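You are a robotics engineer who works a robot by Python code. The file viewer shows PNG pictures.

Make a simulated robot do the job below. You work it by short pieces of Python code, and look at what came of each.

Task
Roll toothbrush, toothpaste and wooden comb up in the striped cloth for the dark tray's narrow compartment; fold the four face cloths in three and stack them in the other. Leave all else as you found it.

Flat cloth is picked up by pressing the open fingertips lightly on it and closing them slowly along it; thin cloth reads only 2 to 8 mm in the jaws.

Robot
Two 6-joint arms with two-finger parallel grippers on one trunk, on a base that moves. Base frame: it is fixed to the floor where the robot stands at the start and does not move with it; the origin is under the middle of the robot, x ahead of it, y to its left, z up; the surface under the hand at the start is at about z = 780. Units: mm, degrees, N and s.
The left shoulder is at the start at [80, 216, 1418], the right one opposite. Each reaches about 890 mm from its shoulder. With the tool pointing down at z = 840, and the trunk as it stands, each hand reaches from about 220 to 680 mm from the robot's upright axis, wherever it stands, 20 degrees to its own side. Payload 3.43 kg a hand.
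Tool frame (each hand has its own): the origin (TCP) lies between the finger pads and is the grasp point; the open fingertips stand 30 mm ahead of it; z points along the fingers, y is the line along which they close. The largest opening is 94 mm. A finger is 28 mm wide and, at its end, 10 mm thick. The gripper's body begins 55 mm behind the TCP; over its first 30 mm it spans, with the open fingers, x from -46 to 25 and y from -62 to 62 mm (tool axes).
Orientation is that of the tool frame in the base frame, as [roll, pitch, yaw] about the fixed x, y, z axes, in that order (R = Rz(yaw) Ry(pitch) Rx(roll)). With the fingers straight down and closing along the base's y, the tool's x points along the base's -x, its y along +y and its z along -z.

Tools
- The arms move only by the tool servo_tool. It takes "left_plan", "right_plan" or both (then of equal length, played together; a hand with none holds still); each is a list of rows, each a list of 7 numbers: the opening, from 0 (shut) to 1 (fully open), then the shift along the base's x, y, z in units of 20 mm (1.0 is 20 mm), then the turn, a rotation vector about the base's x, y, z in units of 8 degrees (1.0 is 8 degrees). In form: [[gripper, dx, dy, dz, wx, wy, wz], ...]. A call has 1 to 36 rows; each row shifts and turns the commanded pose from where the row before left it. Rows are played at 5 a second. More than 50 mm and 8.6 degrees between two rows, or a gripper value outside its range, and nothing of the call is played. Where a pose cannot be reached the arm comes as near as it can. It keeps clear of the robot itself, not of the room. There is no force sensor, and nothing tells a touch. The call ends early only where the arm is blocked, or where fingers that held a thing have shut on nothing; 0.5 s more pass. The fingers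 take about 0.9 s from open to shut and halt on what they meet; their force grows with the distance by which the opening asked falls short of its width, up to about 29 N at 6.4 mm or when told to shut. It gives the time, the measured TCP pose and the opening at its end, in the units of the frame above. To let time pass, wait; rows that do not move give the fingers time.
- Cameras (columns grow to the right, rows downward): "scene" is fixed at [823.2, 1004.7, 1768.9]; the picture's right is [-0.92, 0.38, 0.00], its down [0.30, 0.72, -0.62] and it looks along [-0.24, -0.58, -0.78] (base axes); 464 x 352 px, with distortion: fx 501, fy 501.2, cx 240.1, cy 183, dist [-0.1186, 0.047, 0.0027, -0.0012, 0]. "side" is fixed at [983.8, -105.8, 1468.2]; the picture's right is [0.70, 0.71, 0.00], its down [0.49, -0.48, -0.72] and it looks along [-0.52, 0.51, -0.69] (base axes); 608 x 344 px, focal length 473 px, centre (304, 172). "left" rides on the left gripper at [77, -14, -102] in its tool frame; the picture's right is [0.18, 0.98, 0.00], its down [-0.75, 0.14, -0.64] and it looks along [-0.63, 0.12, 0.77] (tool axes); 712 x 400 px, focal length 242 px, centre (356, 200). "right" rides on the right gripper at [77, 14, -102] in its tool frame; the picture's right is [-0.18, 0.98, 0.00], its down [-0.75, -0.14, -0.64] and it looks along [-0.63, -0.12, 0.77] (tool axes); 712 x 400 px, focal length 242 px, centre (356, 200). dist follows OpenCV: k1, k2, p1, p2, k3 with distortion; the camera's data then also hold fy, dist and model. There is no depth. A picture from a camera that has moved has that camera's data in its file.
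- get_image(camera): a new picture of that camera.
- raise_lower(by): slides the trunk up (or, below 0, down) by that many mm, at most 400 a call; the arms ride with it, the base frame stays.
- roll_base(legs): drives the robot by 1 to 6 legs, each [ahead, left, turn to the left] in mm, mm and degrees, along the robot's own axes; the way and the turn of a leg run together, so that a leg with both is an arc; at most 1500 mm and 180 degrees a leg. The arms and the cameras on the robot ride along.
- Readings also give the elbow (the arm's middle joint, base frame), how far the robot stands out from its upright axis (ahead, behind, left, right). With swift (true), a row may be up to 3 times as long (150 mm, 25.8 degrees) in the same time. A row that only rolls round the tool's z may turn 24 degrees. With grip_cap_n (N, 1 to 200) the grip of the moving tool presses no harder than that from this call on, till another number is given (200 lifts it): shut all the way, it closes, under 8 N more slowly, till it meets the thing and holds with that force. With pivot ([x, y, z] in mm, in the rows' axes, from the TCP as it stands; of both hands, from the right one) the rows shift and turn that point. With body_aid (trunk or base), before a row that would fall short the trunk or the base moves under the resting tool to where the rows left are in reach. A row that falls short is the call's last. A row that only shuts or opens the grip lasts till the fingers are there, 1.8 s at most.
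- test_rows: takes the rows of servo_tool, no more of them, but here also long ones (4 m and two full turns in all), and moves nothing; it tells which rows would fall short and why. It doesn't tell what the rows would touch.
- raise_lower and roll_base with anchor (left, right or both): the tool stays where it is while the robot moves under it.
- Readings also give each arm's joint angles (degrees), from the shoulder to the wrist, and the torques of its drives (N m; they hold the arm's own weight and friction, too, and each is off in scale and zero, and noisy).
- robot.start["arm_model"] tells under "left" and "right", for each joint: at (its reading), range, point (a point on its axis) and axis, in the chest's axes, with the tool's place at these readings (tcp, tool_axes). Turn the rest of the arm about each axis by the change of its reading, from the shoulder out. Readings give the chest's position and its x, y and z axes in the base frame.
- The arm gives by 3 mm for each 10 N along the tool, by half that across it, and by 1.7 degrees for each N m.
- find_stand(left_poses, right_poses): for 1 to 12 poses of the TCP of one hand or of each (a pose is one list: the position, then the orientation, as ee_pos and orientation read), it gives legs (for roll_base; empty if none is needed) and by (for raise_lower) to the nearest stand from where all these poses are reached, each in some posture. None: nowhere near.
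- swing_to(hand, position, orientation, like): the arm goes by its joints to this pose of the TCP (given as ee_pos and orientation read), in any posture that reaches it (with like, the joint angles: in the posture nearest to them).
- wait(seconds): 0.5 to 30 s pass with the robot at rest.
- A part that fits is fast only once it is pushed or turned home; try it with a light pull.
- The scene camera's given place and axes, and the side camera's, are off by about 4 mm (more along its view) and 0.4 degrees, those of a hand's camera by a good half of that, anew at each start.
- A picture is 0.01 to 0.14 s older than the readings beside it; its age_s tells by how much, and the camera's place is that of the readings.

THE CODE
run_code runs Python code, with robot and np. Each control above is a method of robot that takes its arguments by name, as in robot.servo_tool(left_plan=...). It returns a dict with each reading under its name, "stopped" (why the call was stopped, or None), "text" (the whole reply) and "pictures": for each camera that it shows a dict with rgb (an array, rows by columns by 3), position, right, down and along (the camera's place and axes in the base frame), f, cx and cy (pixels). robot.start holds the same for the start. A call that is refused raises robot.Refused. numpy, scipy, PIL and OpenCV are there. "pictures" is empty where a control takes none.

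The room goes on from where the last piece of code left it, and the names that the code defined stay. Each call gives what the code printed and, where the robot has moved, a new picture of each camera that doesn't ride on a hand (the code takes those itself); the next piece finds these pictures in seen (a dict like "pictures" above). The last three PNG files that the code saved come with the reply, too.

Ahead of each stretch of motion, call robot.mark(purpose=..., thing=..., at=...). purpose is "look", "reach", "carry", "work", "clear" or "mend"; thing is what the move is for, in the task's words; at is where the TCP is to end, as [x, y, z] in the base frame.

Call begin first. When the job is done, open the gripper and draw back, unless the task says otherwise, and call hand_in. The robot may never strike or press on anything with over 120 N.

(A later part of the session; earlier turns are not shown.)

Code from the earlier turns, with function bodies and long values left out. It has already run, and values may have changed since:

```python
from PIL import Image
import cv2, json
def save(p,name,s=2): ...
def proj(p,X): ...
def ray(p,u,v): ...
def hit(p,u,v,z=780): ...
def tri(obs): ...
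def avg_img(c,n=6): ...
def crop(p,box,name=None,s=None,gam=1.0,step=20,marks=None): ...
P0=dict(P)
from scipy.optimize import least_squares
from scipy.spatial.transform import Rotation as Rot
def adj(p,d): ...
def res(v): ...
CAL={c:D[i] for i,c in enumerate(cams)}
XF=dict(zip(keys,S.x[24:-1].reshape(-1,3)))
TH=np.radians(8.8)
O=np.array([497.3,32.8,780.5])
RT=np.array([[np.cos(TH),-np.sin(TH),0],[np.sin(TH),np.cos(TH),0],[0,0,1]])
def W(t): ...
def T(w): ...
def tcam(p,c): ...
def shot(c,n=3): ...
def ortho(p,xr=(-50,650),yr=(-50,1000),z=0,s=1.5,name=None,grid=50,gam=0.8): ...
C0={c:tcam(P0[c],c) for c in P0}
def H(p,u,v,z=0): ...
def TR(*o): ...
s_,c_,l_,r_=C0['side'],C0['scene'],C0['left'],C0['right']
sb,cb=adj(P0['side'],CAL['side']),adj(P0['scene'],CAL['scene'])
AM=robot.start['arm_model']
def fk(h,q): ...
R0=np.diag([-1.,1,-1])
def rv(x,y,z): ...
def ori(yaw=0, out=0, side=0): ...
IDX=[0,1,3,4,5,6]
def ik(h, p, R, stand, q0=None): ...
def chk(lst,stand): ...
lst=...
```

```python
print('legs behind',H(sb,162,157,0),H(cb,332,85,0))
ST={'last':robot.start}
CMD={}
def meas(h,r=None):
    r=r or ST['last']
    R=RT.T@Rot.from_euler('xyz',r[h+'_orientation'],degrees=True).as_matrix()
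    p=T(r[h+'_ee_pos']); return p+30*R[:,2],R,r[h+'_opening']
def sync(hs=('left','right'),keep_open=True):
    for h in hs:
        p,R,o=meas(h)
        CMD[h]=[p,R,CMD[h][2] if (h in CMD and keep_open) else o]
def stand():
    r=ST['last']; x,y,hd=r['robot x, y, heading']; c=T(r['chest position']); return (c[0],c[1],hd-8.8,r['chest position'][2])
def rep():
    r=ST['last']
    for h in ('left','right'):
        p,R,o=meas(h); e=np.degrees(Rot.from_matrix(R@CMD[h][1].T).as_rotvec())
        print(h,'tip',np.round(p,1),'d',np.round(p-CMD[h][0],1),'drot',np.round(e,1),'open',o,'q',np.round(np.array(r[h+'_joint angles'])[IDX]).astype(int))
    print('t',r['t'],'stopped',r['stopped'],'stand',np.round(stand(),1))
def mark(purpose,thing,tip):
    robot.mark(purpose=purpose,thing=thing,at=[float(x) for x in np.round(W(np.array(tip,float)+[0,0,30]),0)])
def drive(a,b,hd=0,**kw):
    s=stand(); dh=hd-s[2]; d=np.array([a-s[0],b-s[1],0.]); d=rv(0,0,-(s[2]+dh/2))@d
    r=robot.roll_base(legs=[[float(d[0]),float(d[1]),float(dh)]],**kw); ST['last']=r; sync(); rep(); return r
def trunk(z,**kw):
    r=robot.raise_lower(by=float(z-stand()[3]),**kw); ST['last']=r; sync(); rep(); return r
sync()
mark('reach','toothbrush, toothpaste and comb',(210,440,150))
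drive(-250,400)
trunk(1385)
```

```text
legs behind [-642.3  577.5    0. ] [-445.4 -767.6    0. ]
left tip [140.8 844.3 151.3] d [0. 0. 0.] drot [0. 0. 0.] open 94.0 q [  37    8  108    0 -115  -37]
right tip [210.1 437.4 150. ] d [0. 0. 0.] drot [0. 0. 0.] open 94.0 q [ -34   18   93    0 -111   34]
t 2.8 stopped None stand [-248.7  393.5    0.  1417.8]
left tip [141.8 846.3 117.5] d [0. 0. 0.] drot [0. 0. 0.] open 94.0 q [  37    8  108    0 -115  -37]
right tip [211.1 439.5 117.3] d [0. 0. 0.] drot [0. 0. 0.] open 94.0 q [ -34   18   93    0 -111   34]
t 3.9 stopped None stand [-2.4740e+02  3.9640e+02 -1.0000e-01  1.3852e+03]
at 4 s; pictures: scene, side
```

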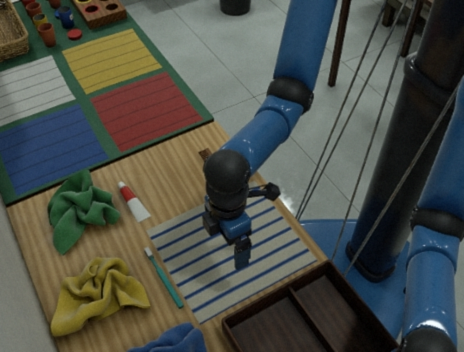

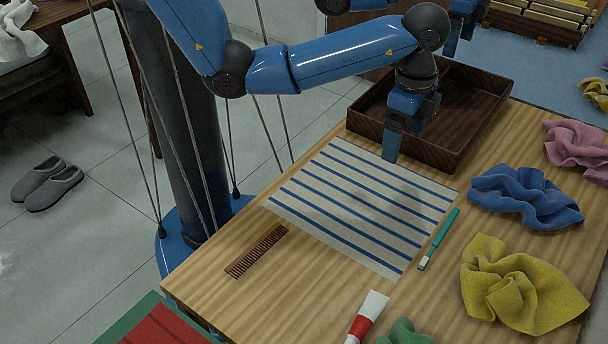

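```python
from scipy.interpolate import PchipInterpolator
def wp(p=None,R=None,o=None,n=None): return dict(p=p,R=R,o=o,n=n)
def build(L=None,R=None,v=36,w=7.5,ease=True):
    plans={h:x for h,x in (('left',L),('right',R)) if x}
    K=max(len(x) for x in plans.values()); S={}; N=np.ones(K)
    fixed=[None]*K
    for h,x in plans.items():
        s=[[np.array(CMD[h][0],float),CMD[h][1],CMD[h][2]]]
        for k in range(K):
            y=x[k] if k<len(x) and x[k] is not None else wp()
            s.append([s[-1][0] if y['p'] is None else np.array(y['p'],float), s[-1][1] if y['R'] is None else y['R'], s[-1][2] if y['o'] is None else y['o']])
            a,b=s[-2],s[-1]
            d=np.linalg.norm((b[0]-30*b[1][:,2])-(a[0]-30*a[1][:,2])); an=np.degrees(Rot.from_matrix(b[1]@a[1].T).magnitude())
            N[k]=max(N[k],d/v,an/w)
            if y['n']: fixed[k]=max(fixed[k] or 0,y['n'])
        S[h]=s
    N=np.array([max(n,f or 0) for n,f in zip(np.ceil(N-1e-6),fixed)]).astype(int)
    for it in range(60):
        tk=np.r_[0,np.cumsum(N)]; out={}; bad=set()
        for h,s in S.items():
            Pk=np.array([x[0] for x in s]); tt=np.arange(tk[-1]+1)
            if K>1: Pt=PchipInterpolator(tk,Pk,axis=0)(tt)
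            else: Pt=Pk[0]+(Pk[1]-Pk[0])*(tt/tk[-1])[:,None]
            poses=[(Pt[0],s[0][1],s[0][2])]
            for t in tt[1:]:
                k=np.searchsorted(tk,t)-1; f=(t-tk[k])/N[k]
                Rr=Rot.from_rotvec(f*Rot.from_matrix(s[k+1][1]@s[k][1].T).as_rotvec()).as_matrix()@s[k][1]
                poses.append((Pt[t],Rr,s[k][2]+f*(s[k+1][2]-s[k][2])))
            rows=[]
            for i,(a,b) in enumerate(zip(poses[:-1],poses[1:])):
                d=RT@((b[0]-30*b[1][:,2])-(a[0]-30*a[1][:,2])); r=RT@np.degrees(Rot.from_matrix(b[1]@a[1].T).as_rotvec())
                if np.linalg.norm(d)>min(49,v*1.35): bad.add(np.searchsorted(tk,i+1)-1)
                rows.append([float(np.clip(b[2]/94,0,1))]+[float(x) for x in d/20]+[float(x) for x in r/8])
            out[h]=(rows,poses[1:])
        if not bad: return out
        for k in bad: N[k]+=1
def test(L=None,R=None,**kw):
    out=build(L,R,**kw); n=len(next(iter(out.values()))[0]); print('rows',n)
    k=int(np.ceil(n/36)); a={}
    for h,(rows,poses) in out.items():
        ps=[CMD[h]]+poses; idx=list(range(0,n,k))+[n]; rr=[]
        for i,j in zip(idx[:-1],idx[1:]):
            A,B=ps[i],ps[j]
            d=RT@((B[0]-30*B[1][:,2])-(A[0]-30*A[1][:,2])); r=RT@np.degrees(Rot.from_matrix(B[1]@A[1].T).as_rotvec())
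            rr.append([float(np.clip(B[2]/94,0,1))]+[float(x) for x in d/20]+[float(x) for x in r/8])
        a[h+'_plan']=rr
    t=robot.test_rows(**a)['text']; print(t[:900]); return t
def move(L=None,R=None,v=36,w=7.5,quiet=False,**kw):
    out=build(L,R,v,w); n=len(next(iter(out.values()))[0])
    for i in range(0,n,36):
        r=robot.servo_tool(**{h+'_plan':x[0][i:i+36] for h,x in out.items()},**kw); ST['last']=r
        if r['stopped']:
            print('STOPPED',r['stopped']); print(r['text'][:600]); sync(list(out)); rep(); raise RuntimeError('stopped')
        for h,x in out.items(): CMD[h]=list(x[1][min(i+36,n)-1])
    if not quiet: rep()
    return r
Lw=[wp((260,560,110),ori(-55),60),wp((340,388,55),ori(-91),28)]
Rw=[wp((140,260,105),ori(55),70),wp((90,154,55),ori(87.2),52)]
test(Lw,Rw)
```

```text
rows 15
every row is in reach
at 4 s; pictures: scene, side
```

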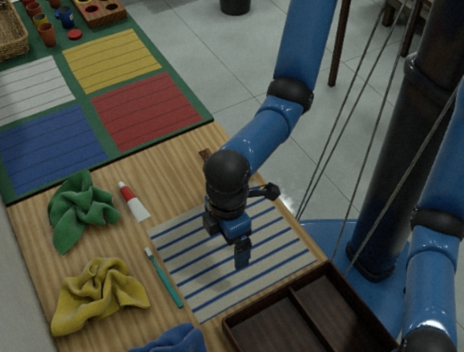

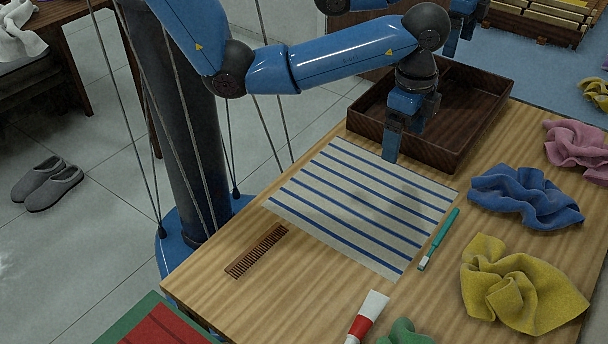

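```python
Lw=[wp((260,560,110),ori(-55),60),wp((340,388,55),ori(-88.3),28)]
mark('reach','wooden comb and toothbrush',(90,154,1))
move(Lw,Rw)
l=shot('left');r=shot('right')
save(l,'a.png');save(r,'b.png')
i1=ortho(l,xr=(200,480),yr=(200,560),z=8,s=2.2,grid=20); i2=ortho(r,xr=(-20,260),yr=(0,360),z=6,s=2.2,grid=20)
Image.fromarray(np.hstack([i1,i2])).save('c.png')
```

```text
left tip [339.9 388.2  55. ] d [-0.1  0.2  0. ] drot [ 0.  -0.1 -0.1] open 28.1 q [-24  35  55   0 -90 -65]
right tip [ 90.2 152.9  54.9] d [ 0.2 -1.1 -0.1] drot [-0.1  0.   0.2] open 51.9 q [   6  -15  120    0 -105  -94]
t 8.1 stopped None stand [-2.4690e+02  3.9610e+02 -1.0000e-01  1.3852e+03]
at 8 s; pictures: scene, side, a.png, b.png, c.png
```

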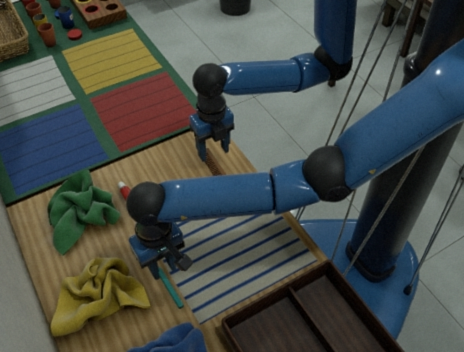

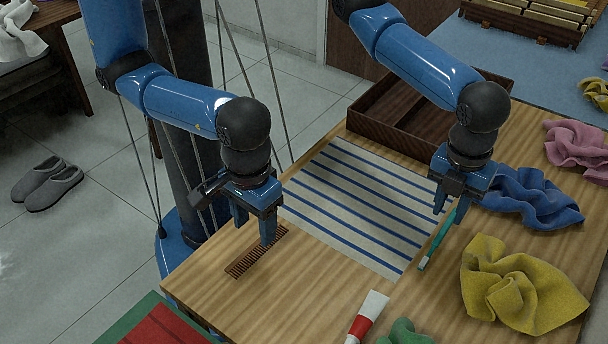

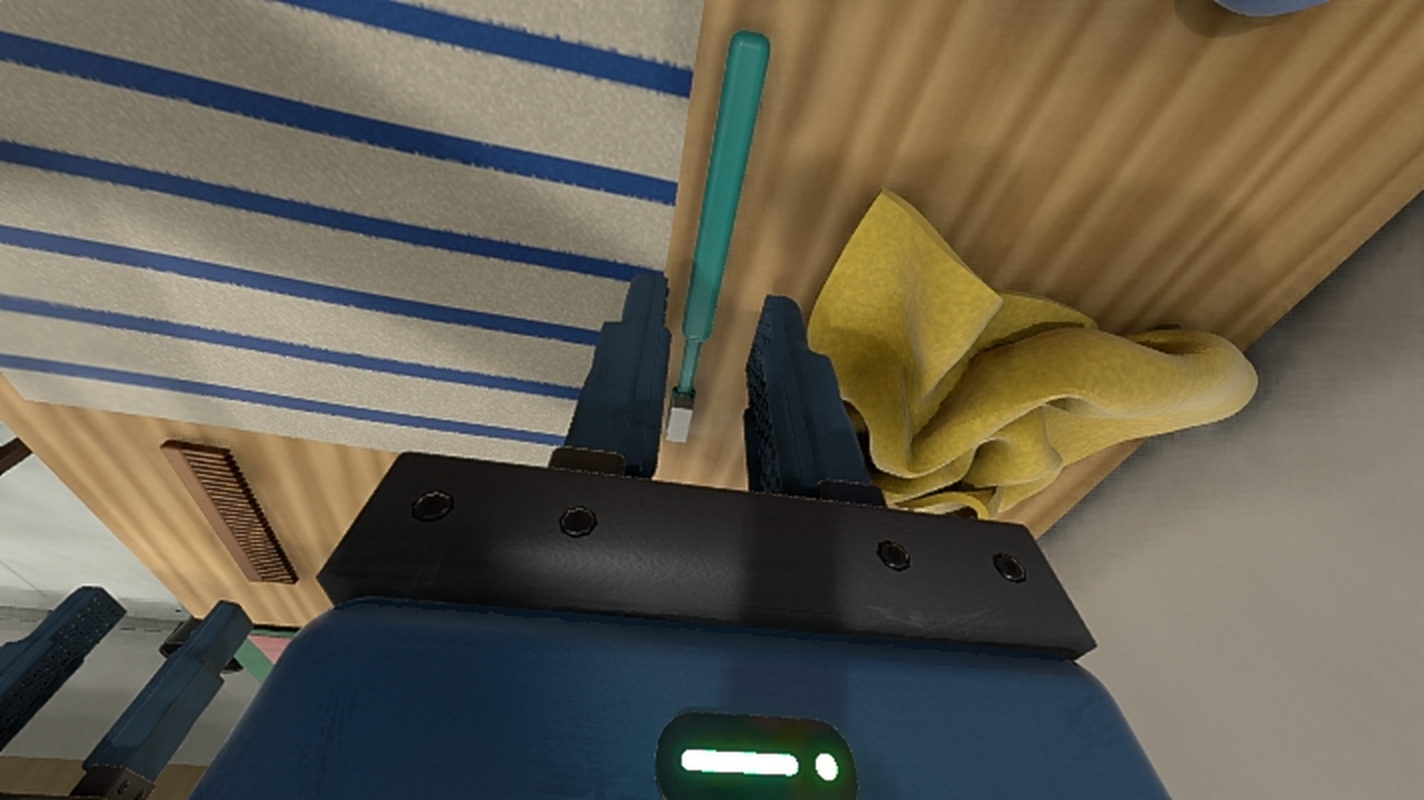

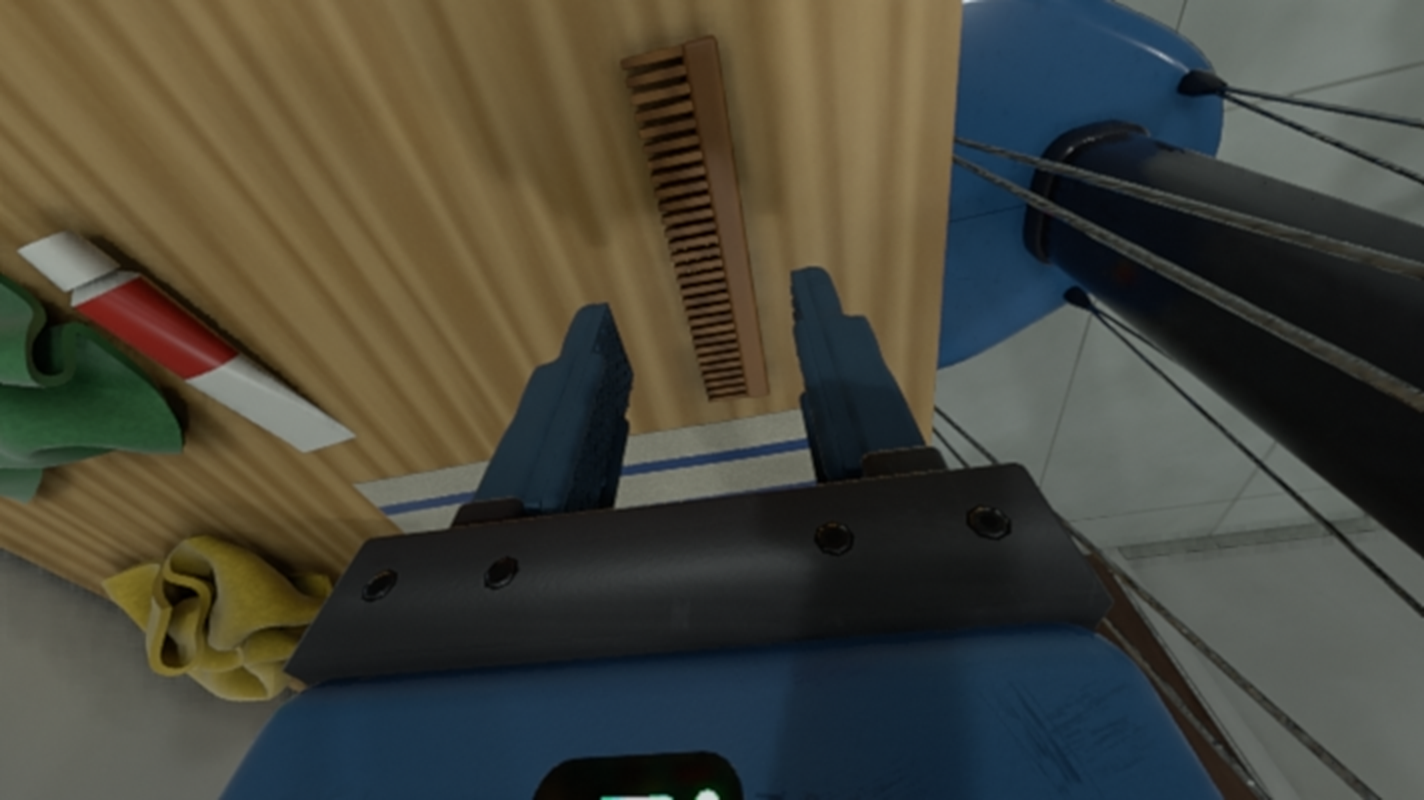

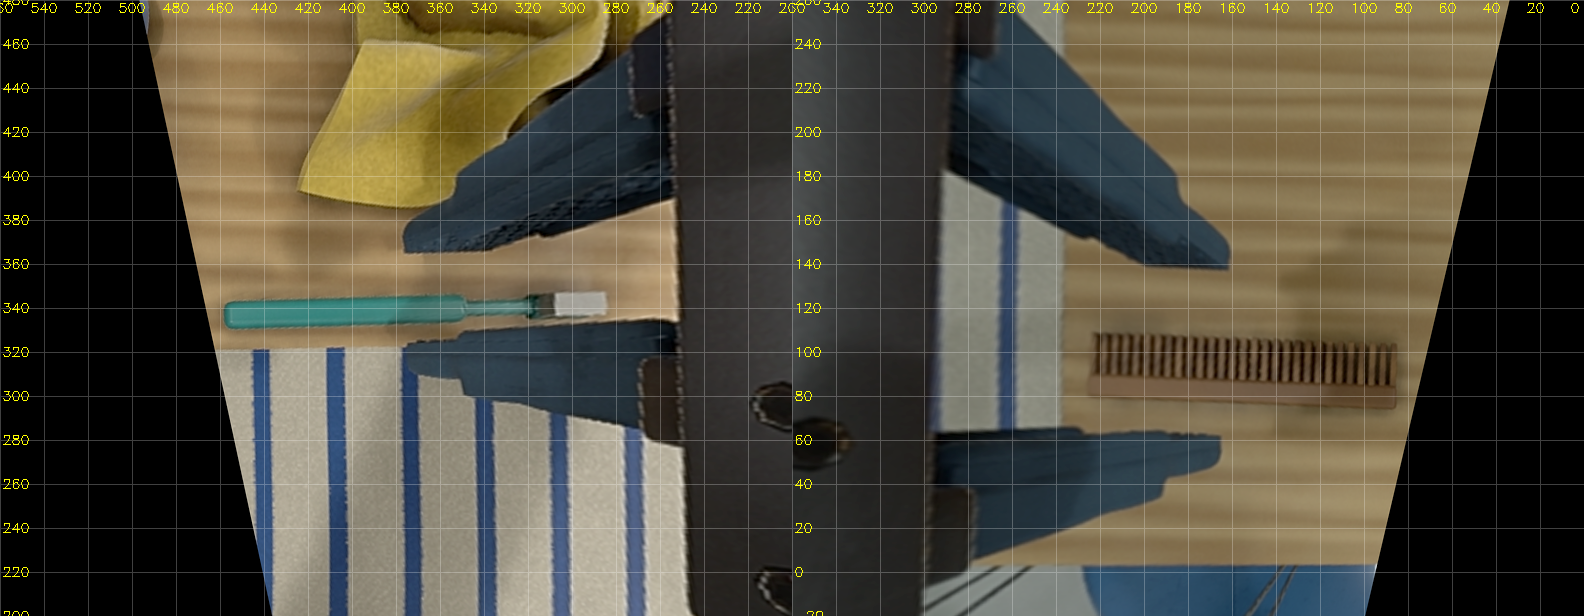

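```python
mark('reach','wooden comb and toothbrush',(91.5,154,1.5))
move([wp((339.4,388,20)),wp((339.4,388,3.5),n=2)],[wp((91.5,154,20)),wp((91.5,154,1.5),n=2)],v=25)
move([wp(o=0,n=1)],[wp(o=0,n=1)],grip_cap_n=10)
l=shot('left');r=shot('right')
Image.fromarray(np.vstack([l['rgb'],r['rgb']])).resize((1068,1200)).save('a.png')
```

```text
left tip [339.4 387.5   3.1] d [ 0.  -0.5 -0.4] drot [ 0.  -0.1 -0.1] open 28.1 q [-24  38  40   0 -78 -64]
right tip [ 91.4 152.3   1.3] d [-0.1 -1.7 -0.2] drot [-0.1  0.1  0.2] open 51.9 q [  6 -15 110   0 -95 -94]
t 9.9 stopped None stand [-2.4700e+02  3.9620e+02 -1.0000e-01  1.3852e+03]
left tip [340.  387.4   3.6] d [ 0.6 -0.6  0.1] drot [ 0. -0.  0.] open 12.5 q [-24  38  40   0 -78 -64]
right tip [ 91.7 152.4   1.6] d [ 0.2 -1.6  0.1] drot [-0.1  0.2  0.1] open 29.6 q [  6 -15 110   0 -95 -94]
t 12.1 stopped None stand [-2.4700e+02  3.9620e+02 -1.0000e-01  1.3852e+03]
at 12 s; pictures: scene, side, a.png
```

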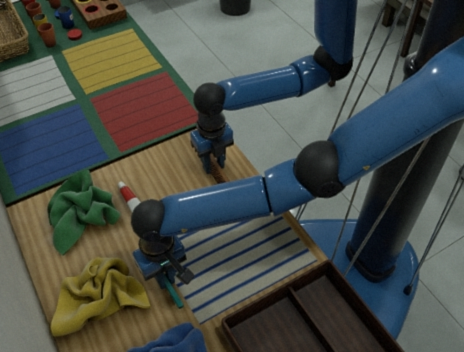

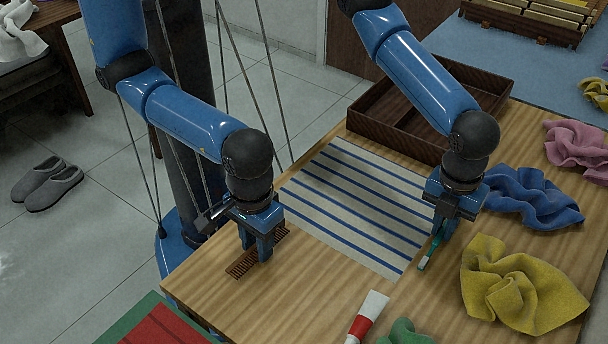

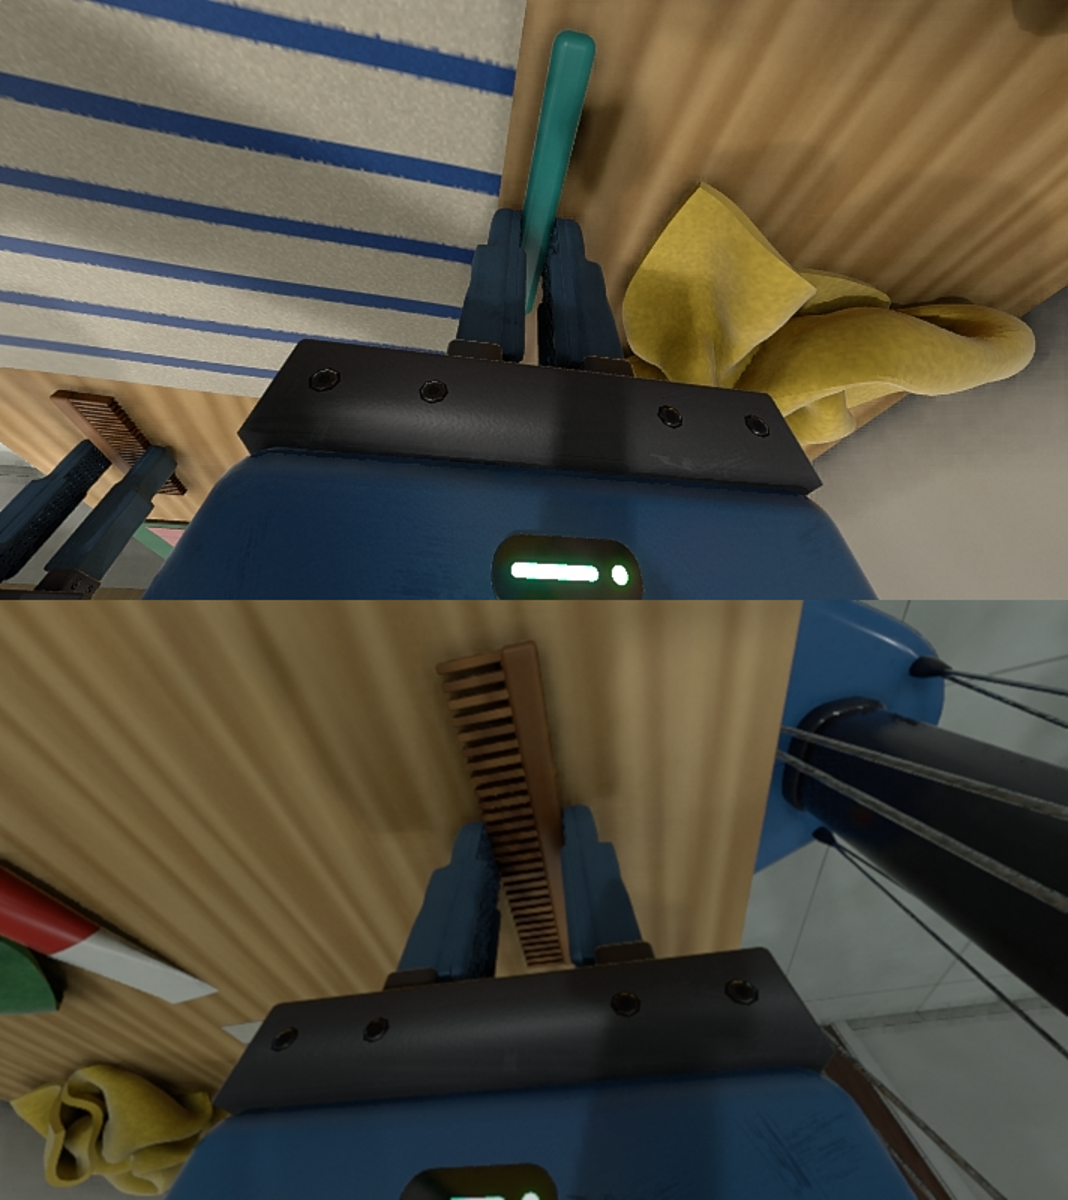

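```python
mark('carry','wooden comb',(200,372,4))
Lw=[wp((338,392,30)),wp((320,510,85),ori(-90)),wp(),wp()]
Rw=[wp((95,160,30)),wp((185,345,40),ori(90)),wp((200,372,16)),wp((200,372,4),n=2)]
test(Lw,Rw)
move(Lw,Rw,v=30)
mark('clear','wooden comb',(200,372,40))
move(None,[wp(o=40,n=2),wp(n=1)],quiet=True)
mark('carry','toothbrush',(223,391,9))
Lw=[wp(),wp((250,440,55)),wp((223,391,30)),wp((223,391,9),n=2)]
Rw=[wp((200,370,40)),wp((260,230,70),ori(91),48),wp((316,135,60),ori(93),48),wp()]
test(Lw,Rw)
move(Lw,Rw,v=30)
l=shot('left');r=shot('right')
save(l,'a.png');save(r,'b.png')
i1=ortho(l,xr=(100,380),yr=(200,560),z=8,s=2.2,grid=20); i2=ortho(r,xr=(200,480),yr=(0,360),z=12,s=2.2,grid=20)
Image.fromarray(np.hstack([i1,i2])).save('c.png')
```

```text
rows 11
every row is in reach
left tip [319.6 509.5  85.1] d [-0.4 -0.5  0.1] drot [-0.   0.1  0.1] open 12.5 q [ -12   24   79    0 -103  -78]
right tip [200.  370.4   3.6] d [ 0.  -1.6 -0.4] drot [ 0.1 -0.  -0.3] open 29.6 q [-27   9  85   0 -94 -62]
t 14.8 stopped None stand [-2.4700e+02  3.9610e+02 -1.0000e-01  1.3852e+03]
rows 13
every row is in reach
left tip [222.9 390.6   9.2] d [-0.1 -0.4  0.2] drot [-0.   0.1  0.2] open 12.5 q [-30  15  78   0 -93 -60]
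right tip [315.1 134.5  60.1] d [-0.9 -0.5  0.1] drot [-0.   0.   0.2] open 48.4 q [  6  21  78   0 -99 -99]
t 19.9 stopped None stand [-2.4690e+02  3.9610e+02 -1.0000e-01  1.3852e+03]
at 20 s; pictures: scene, side, a.png, b.png, c.png
```

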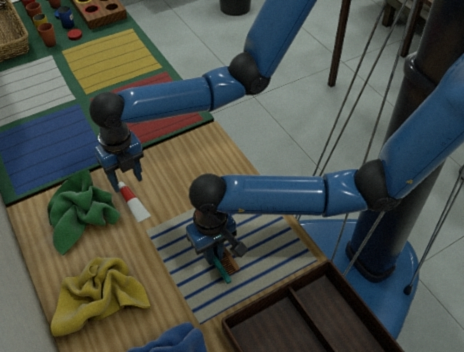

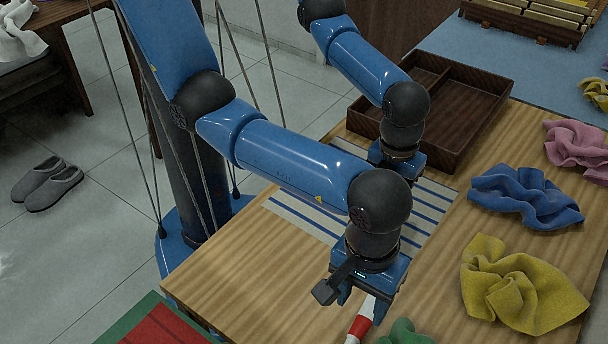

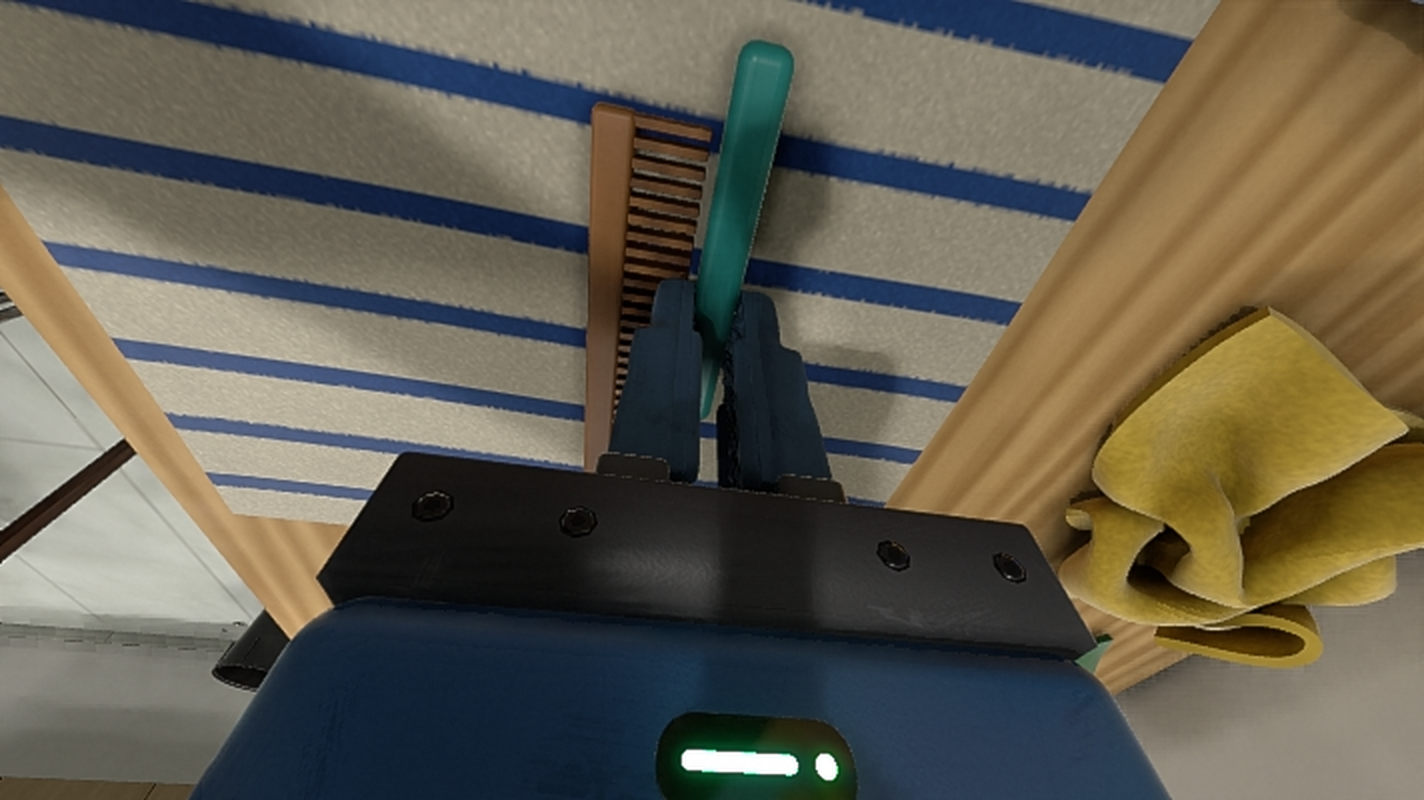

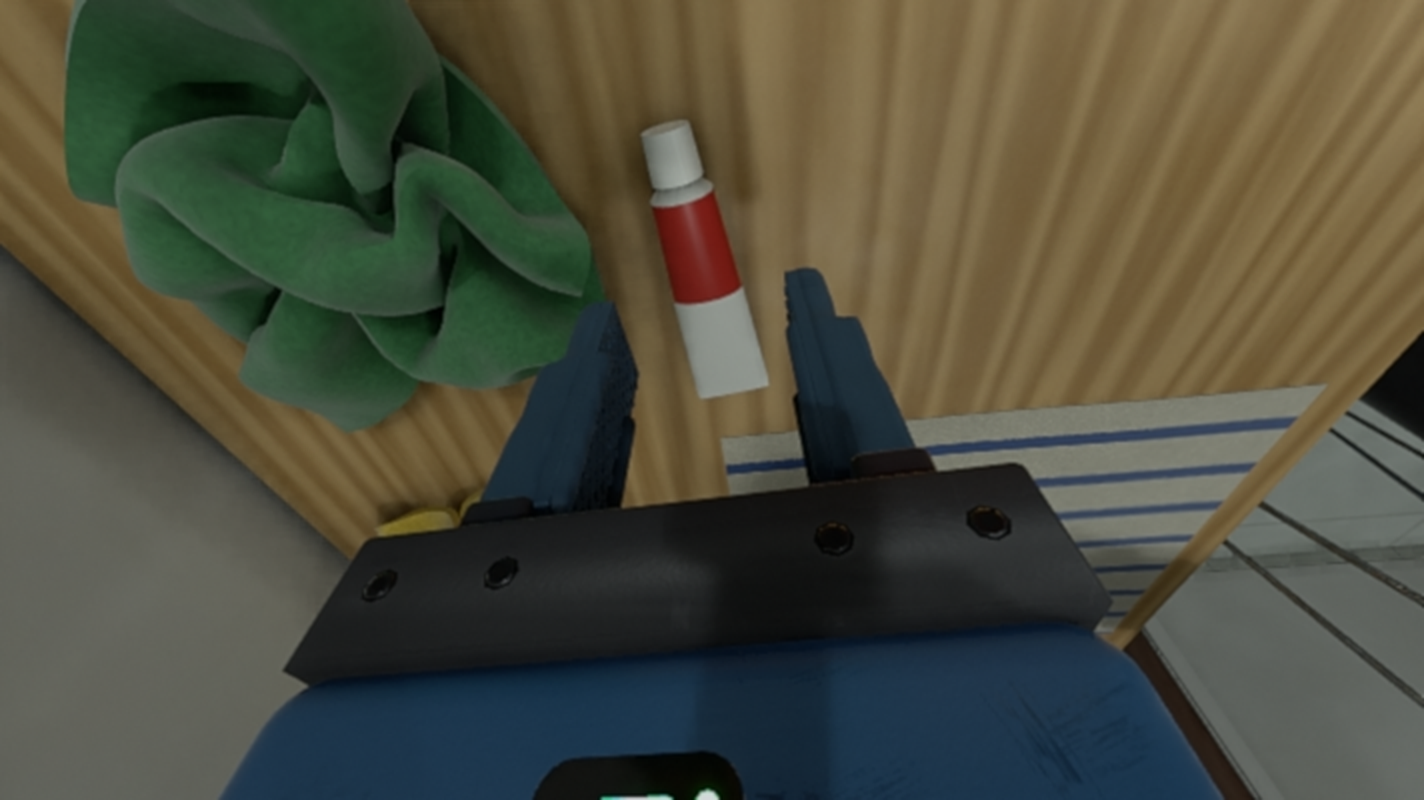

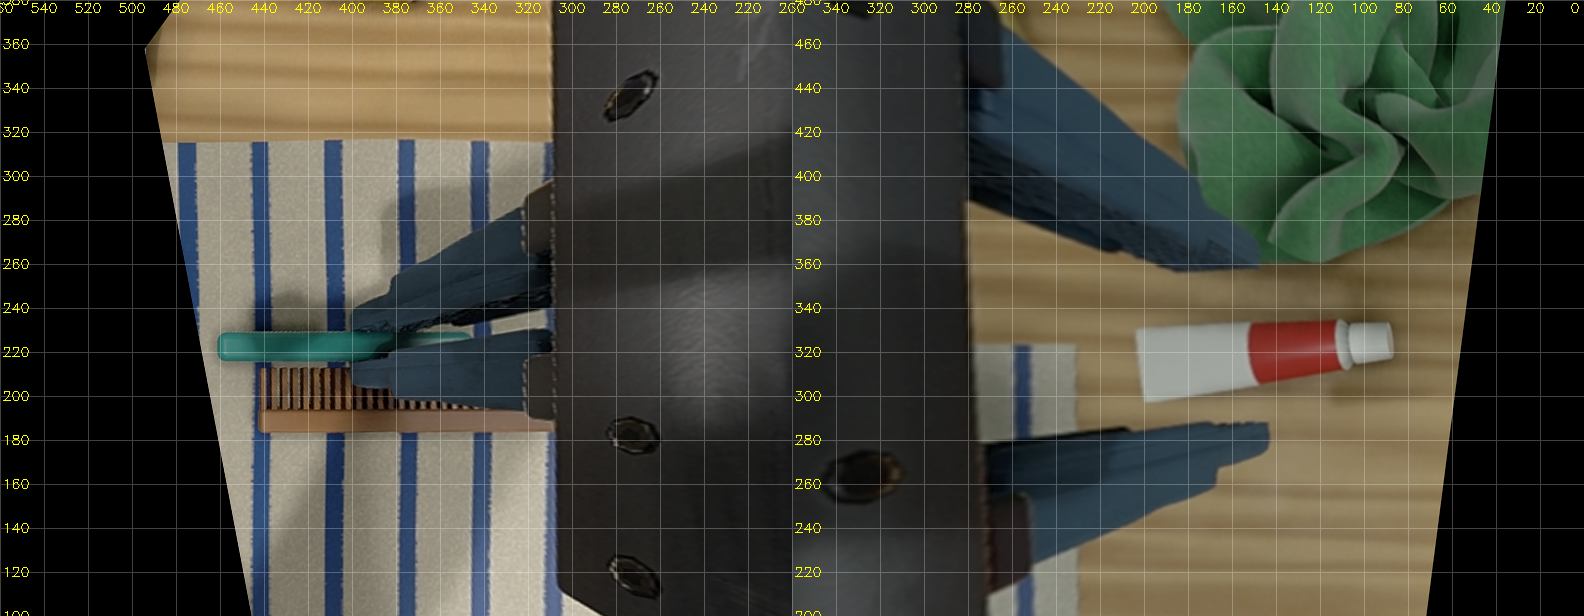

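```python
mark('reach','toothpaste',(321,133,3))
move([wp(o=24,n=2),wp(n=1),wp((223,393,45))],[wp((321,133,40),ori(95),46),wp((321,133,15)),wp((321,133,3),n=2)],v=25)
move(None,[wp(o=0,n=1)],grip_cap_n=6)
mark('carry','toothpaste',(200,362,12))
Lw=[wp((260,450,75),o=34),wp((315,530,85)),wp(),wp()]
Rw=[wp((318,138,40)),wp((225,325,55),ori(90)),wp((199,360,30)),wp((199,362,11.5),n=3)]
test(Lw,Rw)
move(Lw,Rw,v=30)
l=shot('left');r=shot('right')
save(l,'a.png');save(r,'b.png')
```

```text
left tip [222.7 392.9  45. ] d [-0.3 -0.1  0. ] drot [-0.   0.1  0.2] open 24.6 q [ -29   15   85    0 -100  -60]
right tip [320.4 132.6   2.9] d [-0.6 -0.4 -0.1] drot [-0.   0.1  0.1] open 45.6 q [   6   23   66    0  -88 -101]
t 21.4 stopped None stand [-2.4720e+02  3.9630e+02 -1.0000e-01  1.3851e+03]
left tip [223.1 392.7  45.3] d [ 0.1 -0.3  0.3] drot [-0.   0.1  0.1] open 24.6 q [ -29   15   85    0 -100  -60]
right tip [320.6 132.6   2.8] d [-0.4 -0.4 -0.2] drot [0.1 0.3 0.1] open 25.7 q [   6   23   65    0  -88 -101]
t 23.4 stopped None stand [-2.4690e+02  3.9620e+02 -1.0000e-01  1.3852e+03]
rows 14
every row is in reach
left tip [315.2 529.8  84.8] d [ 0.2 -0.2 -0.2] drot [-0.   0.1  0.1] open 34.3 q [ -10   22   81    0 -103  -80]
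right tip [198.2 361.1  11.3] d [-0.8 -0.9 -0.2] drot [-0.2 -0.1  0.3] open 25.7 q [-26   8  88   0 -96 -64]
t 26.7 stopped None stand [-2.4690e+02  3.9640e+02 -1.0000e-01  1.3852e+03]
at 27 s; pictures: scene, side, a.png, b.png
```

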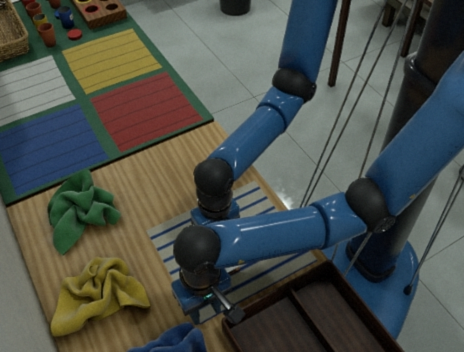

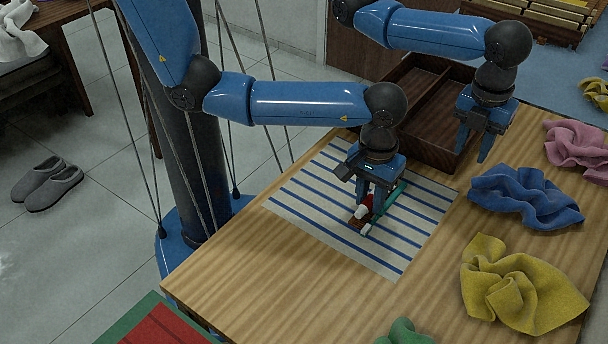

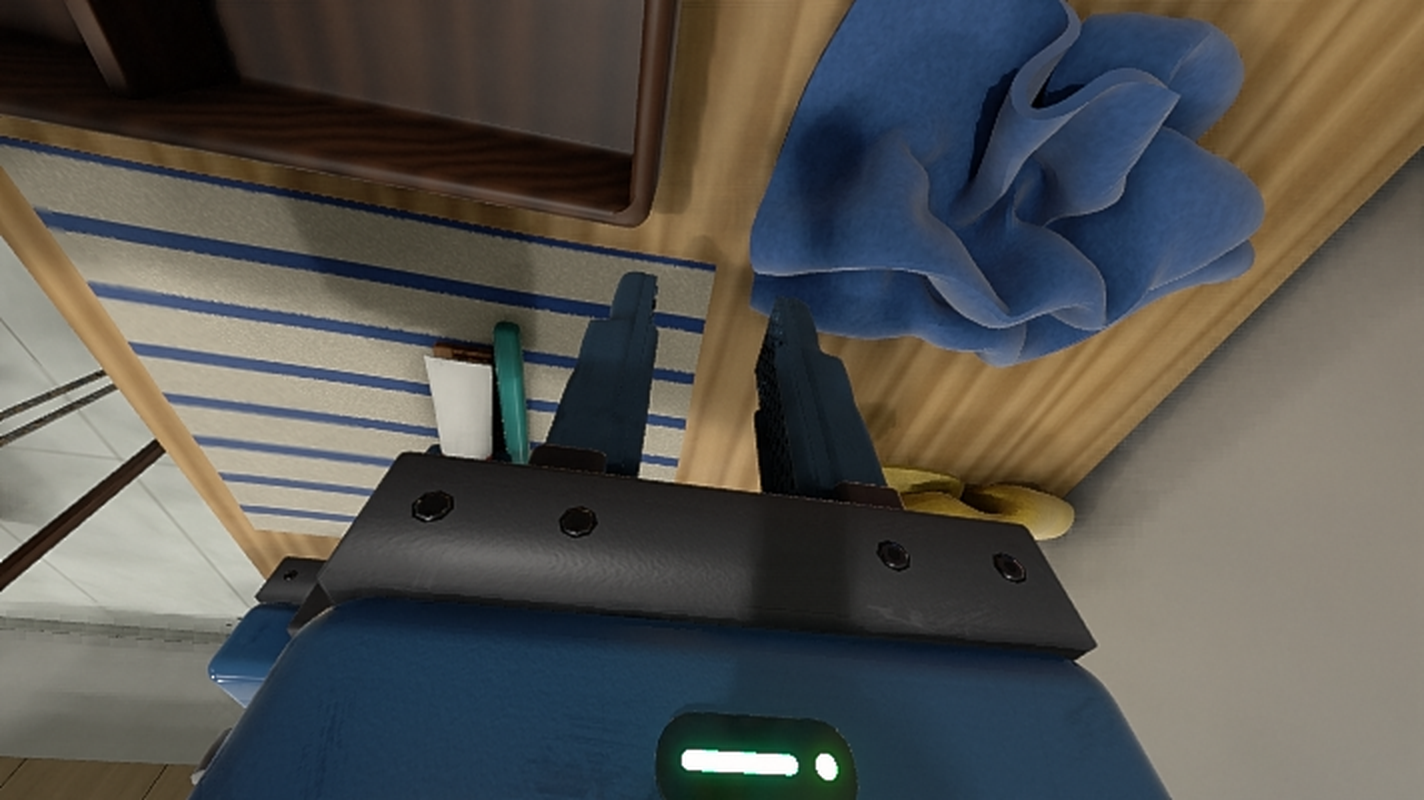

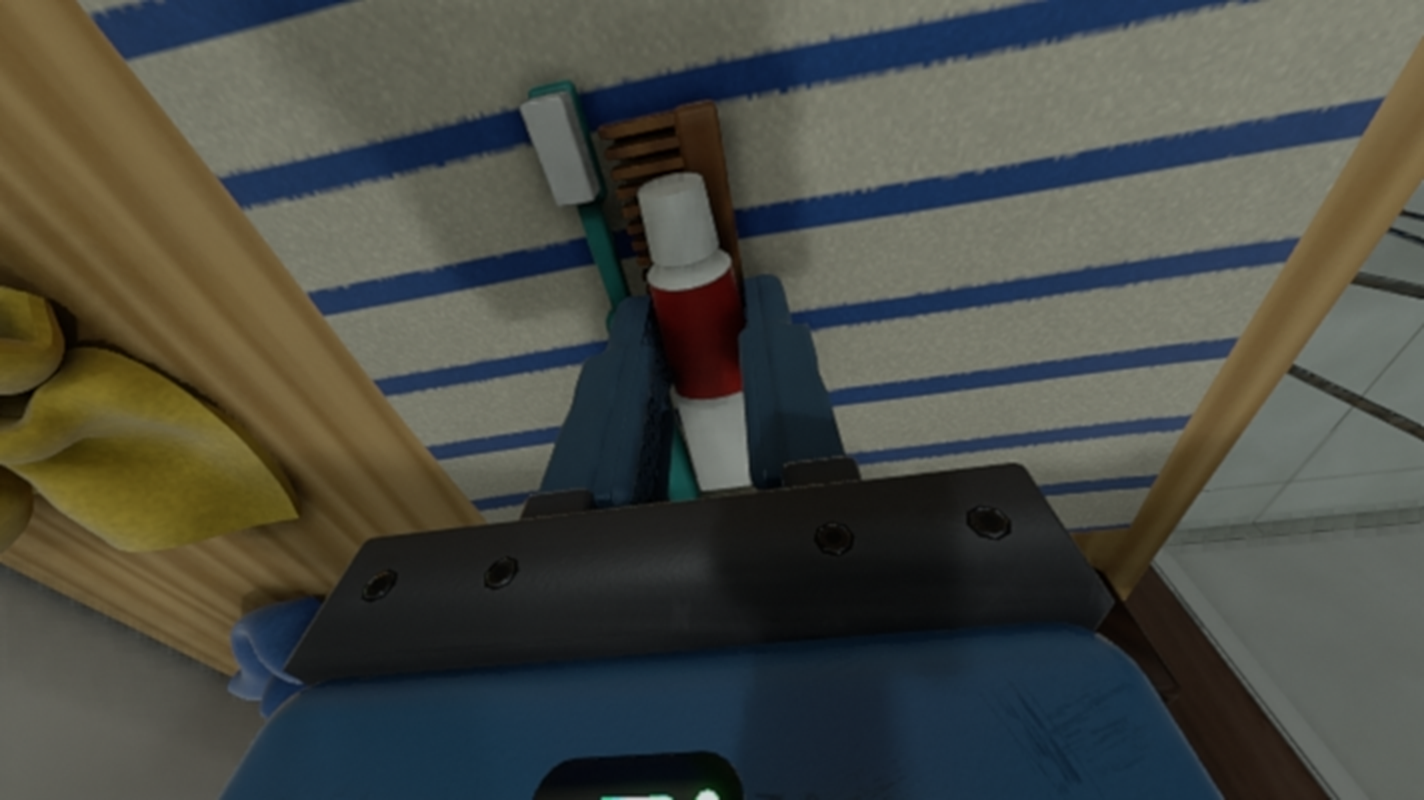

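```python
mark('clear','toothpaste',(200,362,50))
move(None,[wp((199,362,13),o=34,n=2),wp(n=1)],quiet=True)
mark('reach','striped cloth',(308,374,0))
Lw=[wp(),wp((308,470,45)),wp((308,466,12)),wp((308,466,0.5),n=3)]
Rw=[wp((199,362,50)),wp((295,288,45)),wp((308,282,12)),wp((308,282,0.5),n=3)]
test(Lw,Rw)
r0=move(Lw,Rw,v=30)
print(r0['left_joint torques'],r0['right_joint torques'])
l=shot('left');r=shot('right')
save(l,'a.png');save(r,'b.png')
```

```text
rows 10
every row is in reach
left tip [308.3 465.4   1. ] d [ 0.3 -0.6  0.5] drot [-0.   0.1  0.2] open 34.3 q [-17  24  63   0 -87 -73]
right tip [307.8 281.5   0.7] d [-0.2 -0.5  0.2] drot [-0.2 -0.1  0.3] open 33.9 q [-12  22  67   0 -88 -78]
t 30.6 stopped None stand [-2.4710e+02  3.9640e+02 -1.0000e-01  1.3852e+03]
[-0.73, 16.36, -0.34, 7.82, -0.05, -0.13, 0.11] [0.65, 12.34, 0.84, 7.5, -0.07, 0.05, -0.04]
at 31 s; pictures: scene, side, a.png, b.png
```

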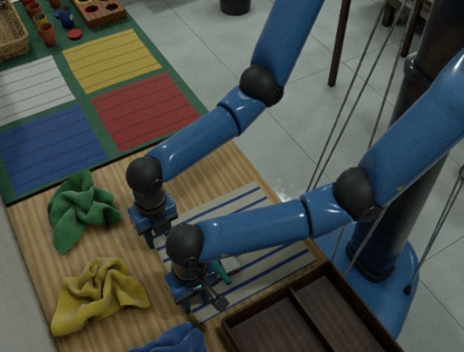

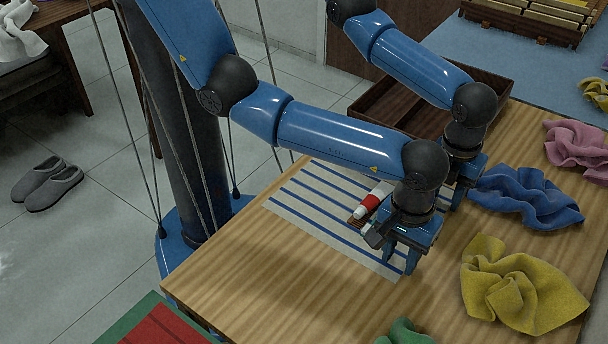

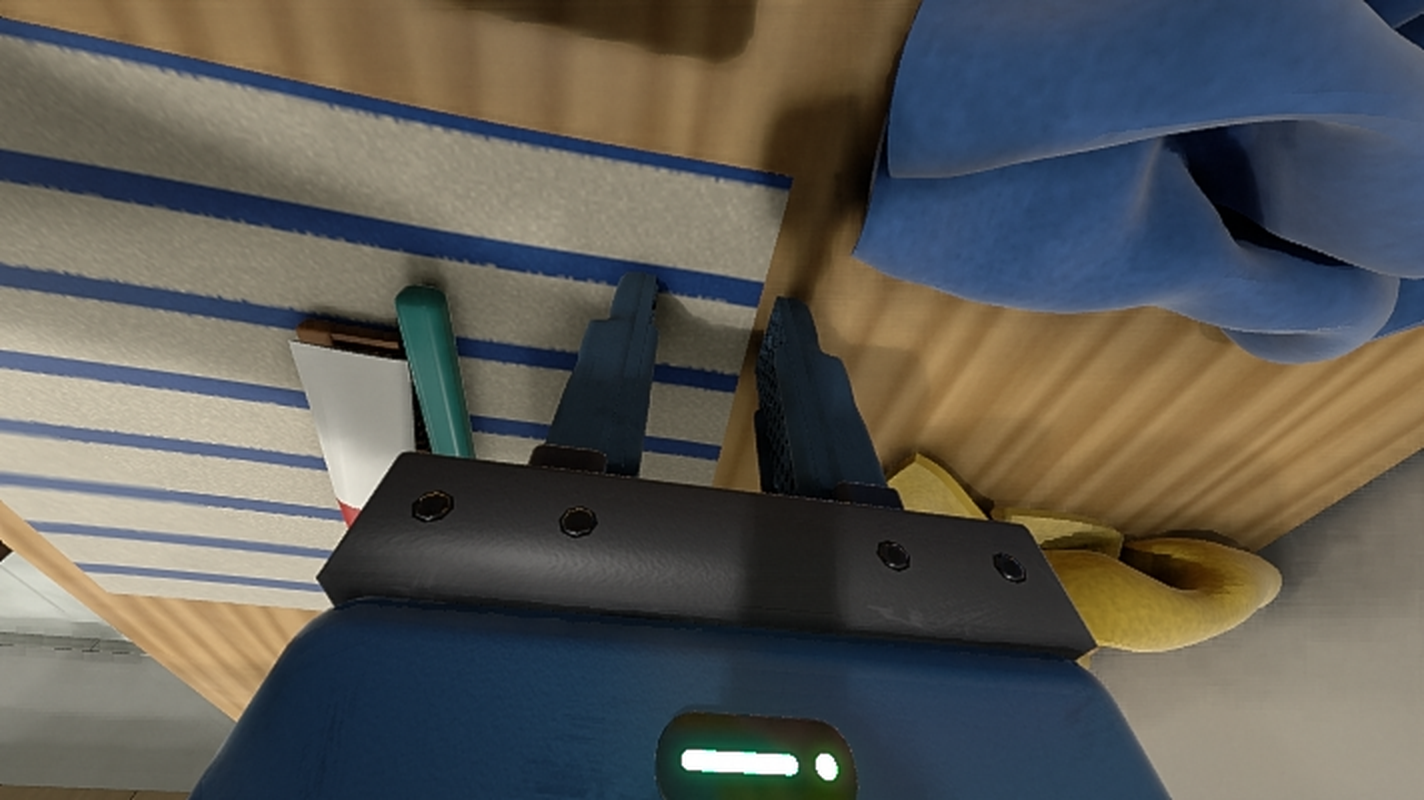

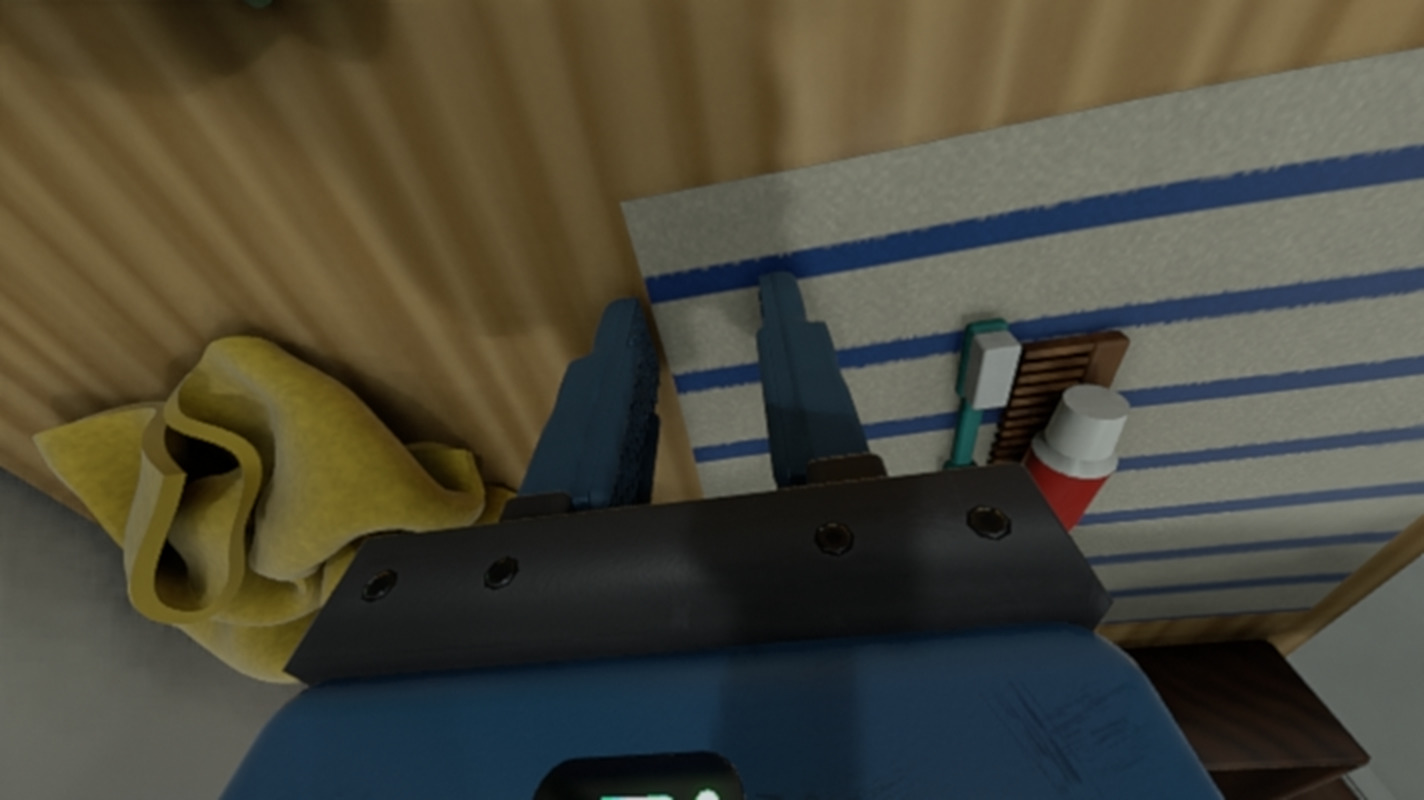

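```python
mark('reach','striped cloth',(294,374,-1))
move([wp((308,466,-1),ori(-90,-2),n=2)],[wp((308,282,-1),ori(90,-2),n=2)])
r0=ST['last'];print(r0['left_joint torques'],r0['right_joint torques'])
move([wp((295,466,-1),o=0,n=7),wp(n=2)],[wp((295,282,-1),o=0,n=7),wp(n=2)],grip_cap_n=200)
l=shot('left');r=shot('right')
save(l,'a.png');save(r,'b.png')
```

```text
left tip [307.8 465.5   0. ] d [-0.2 -0.5  1. ] drot [ 0.2 -0.2  0.1] open 34.3 q [-17  26  60   0 -88 -73]
right tip [307.9 281.6   0.4] d [-0.1 -0.4  1.4] drot [ 0.  -0.2  0.3] open 33.5 q [-12  23  64   0 -89 -78]
t 31.4 stopped None stand [-2.4760e+02  3.9620e+02 -1.0000e-01  1.3852e+03]
[-0.84, 15.69, -0.46, 6.59, -0.15, -0.51, 0.17] [0.17, 11.87, 0.83, 7.73, -0.1, 0.14, 0.02]
left tip [295.5 465.7   0. ] d [ 0.5 -0.3  1. ] drot [-0.2 -0.   0.2] open 2.0 q [-17  23  64   1 -89 -73]
right tip [294.7 281.8   0.5] d [-0.3 -0.2  1.5] drot [ 0.3 -0.1  0.2] open 2.0 q [-12  21  68   1 -91 -78]
t 34.2 stopped None stand [-2.4770e+02  3.9640e+02 -1.0000e-01  1.3852e+03]
at 34 s; pictures: scene, side, a.png, b.png
```

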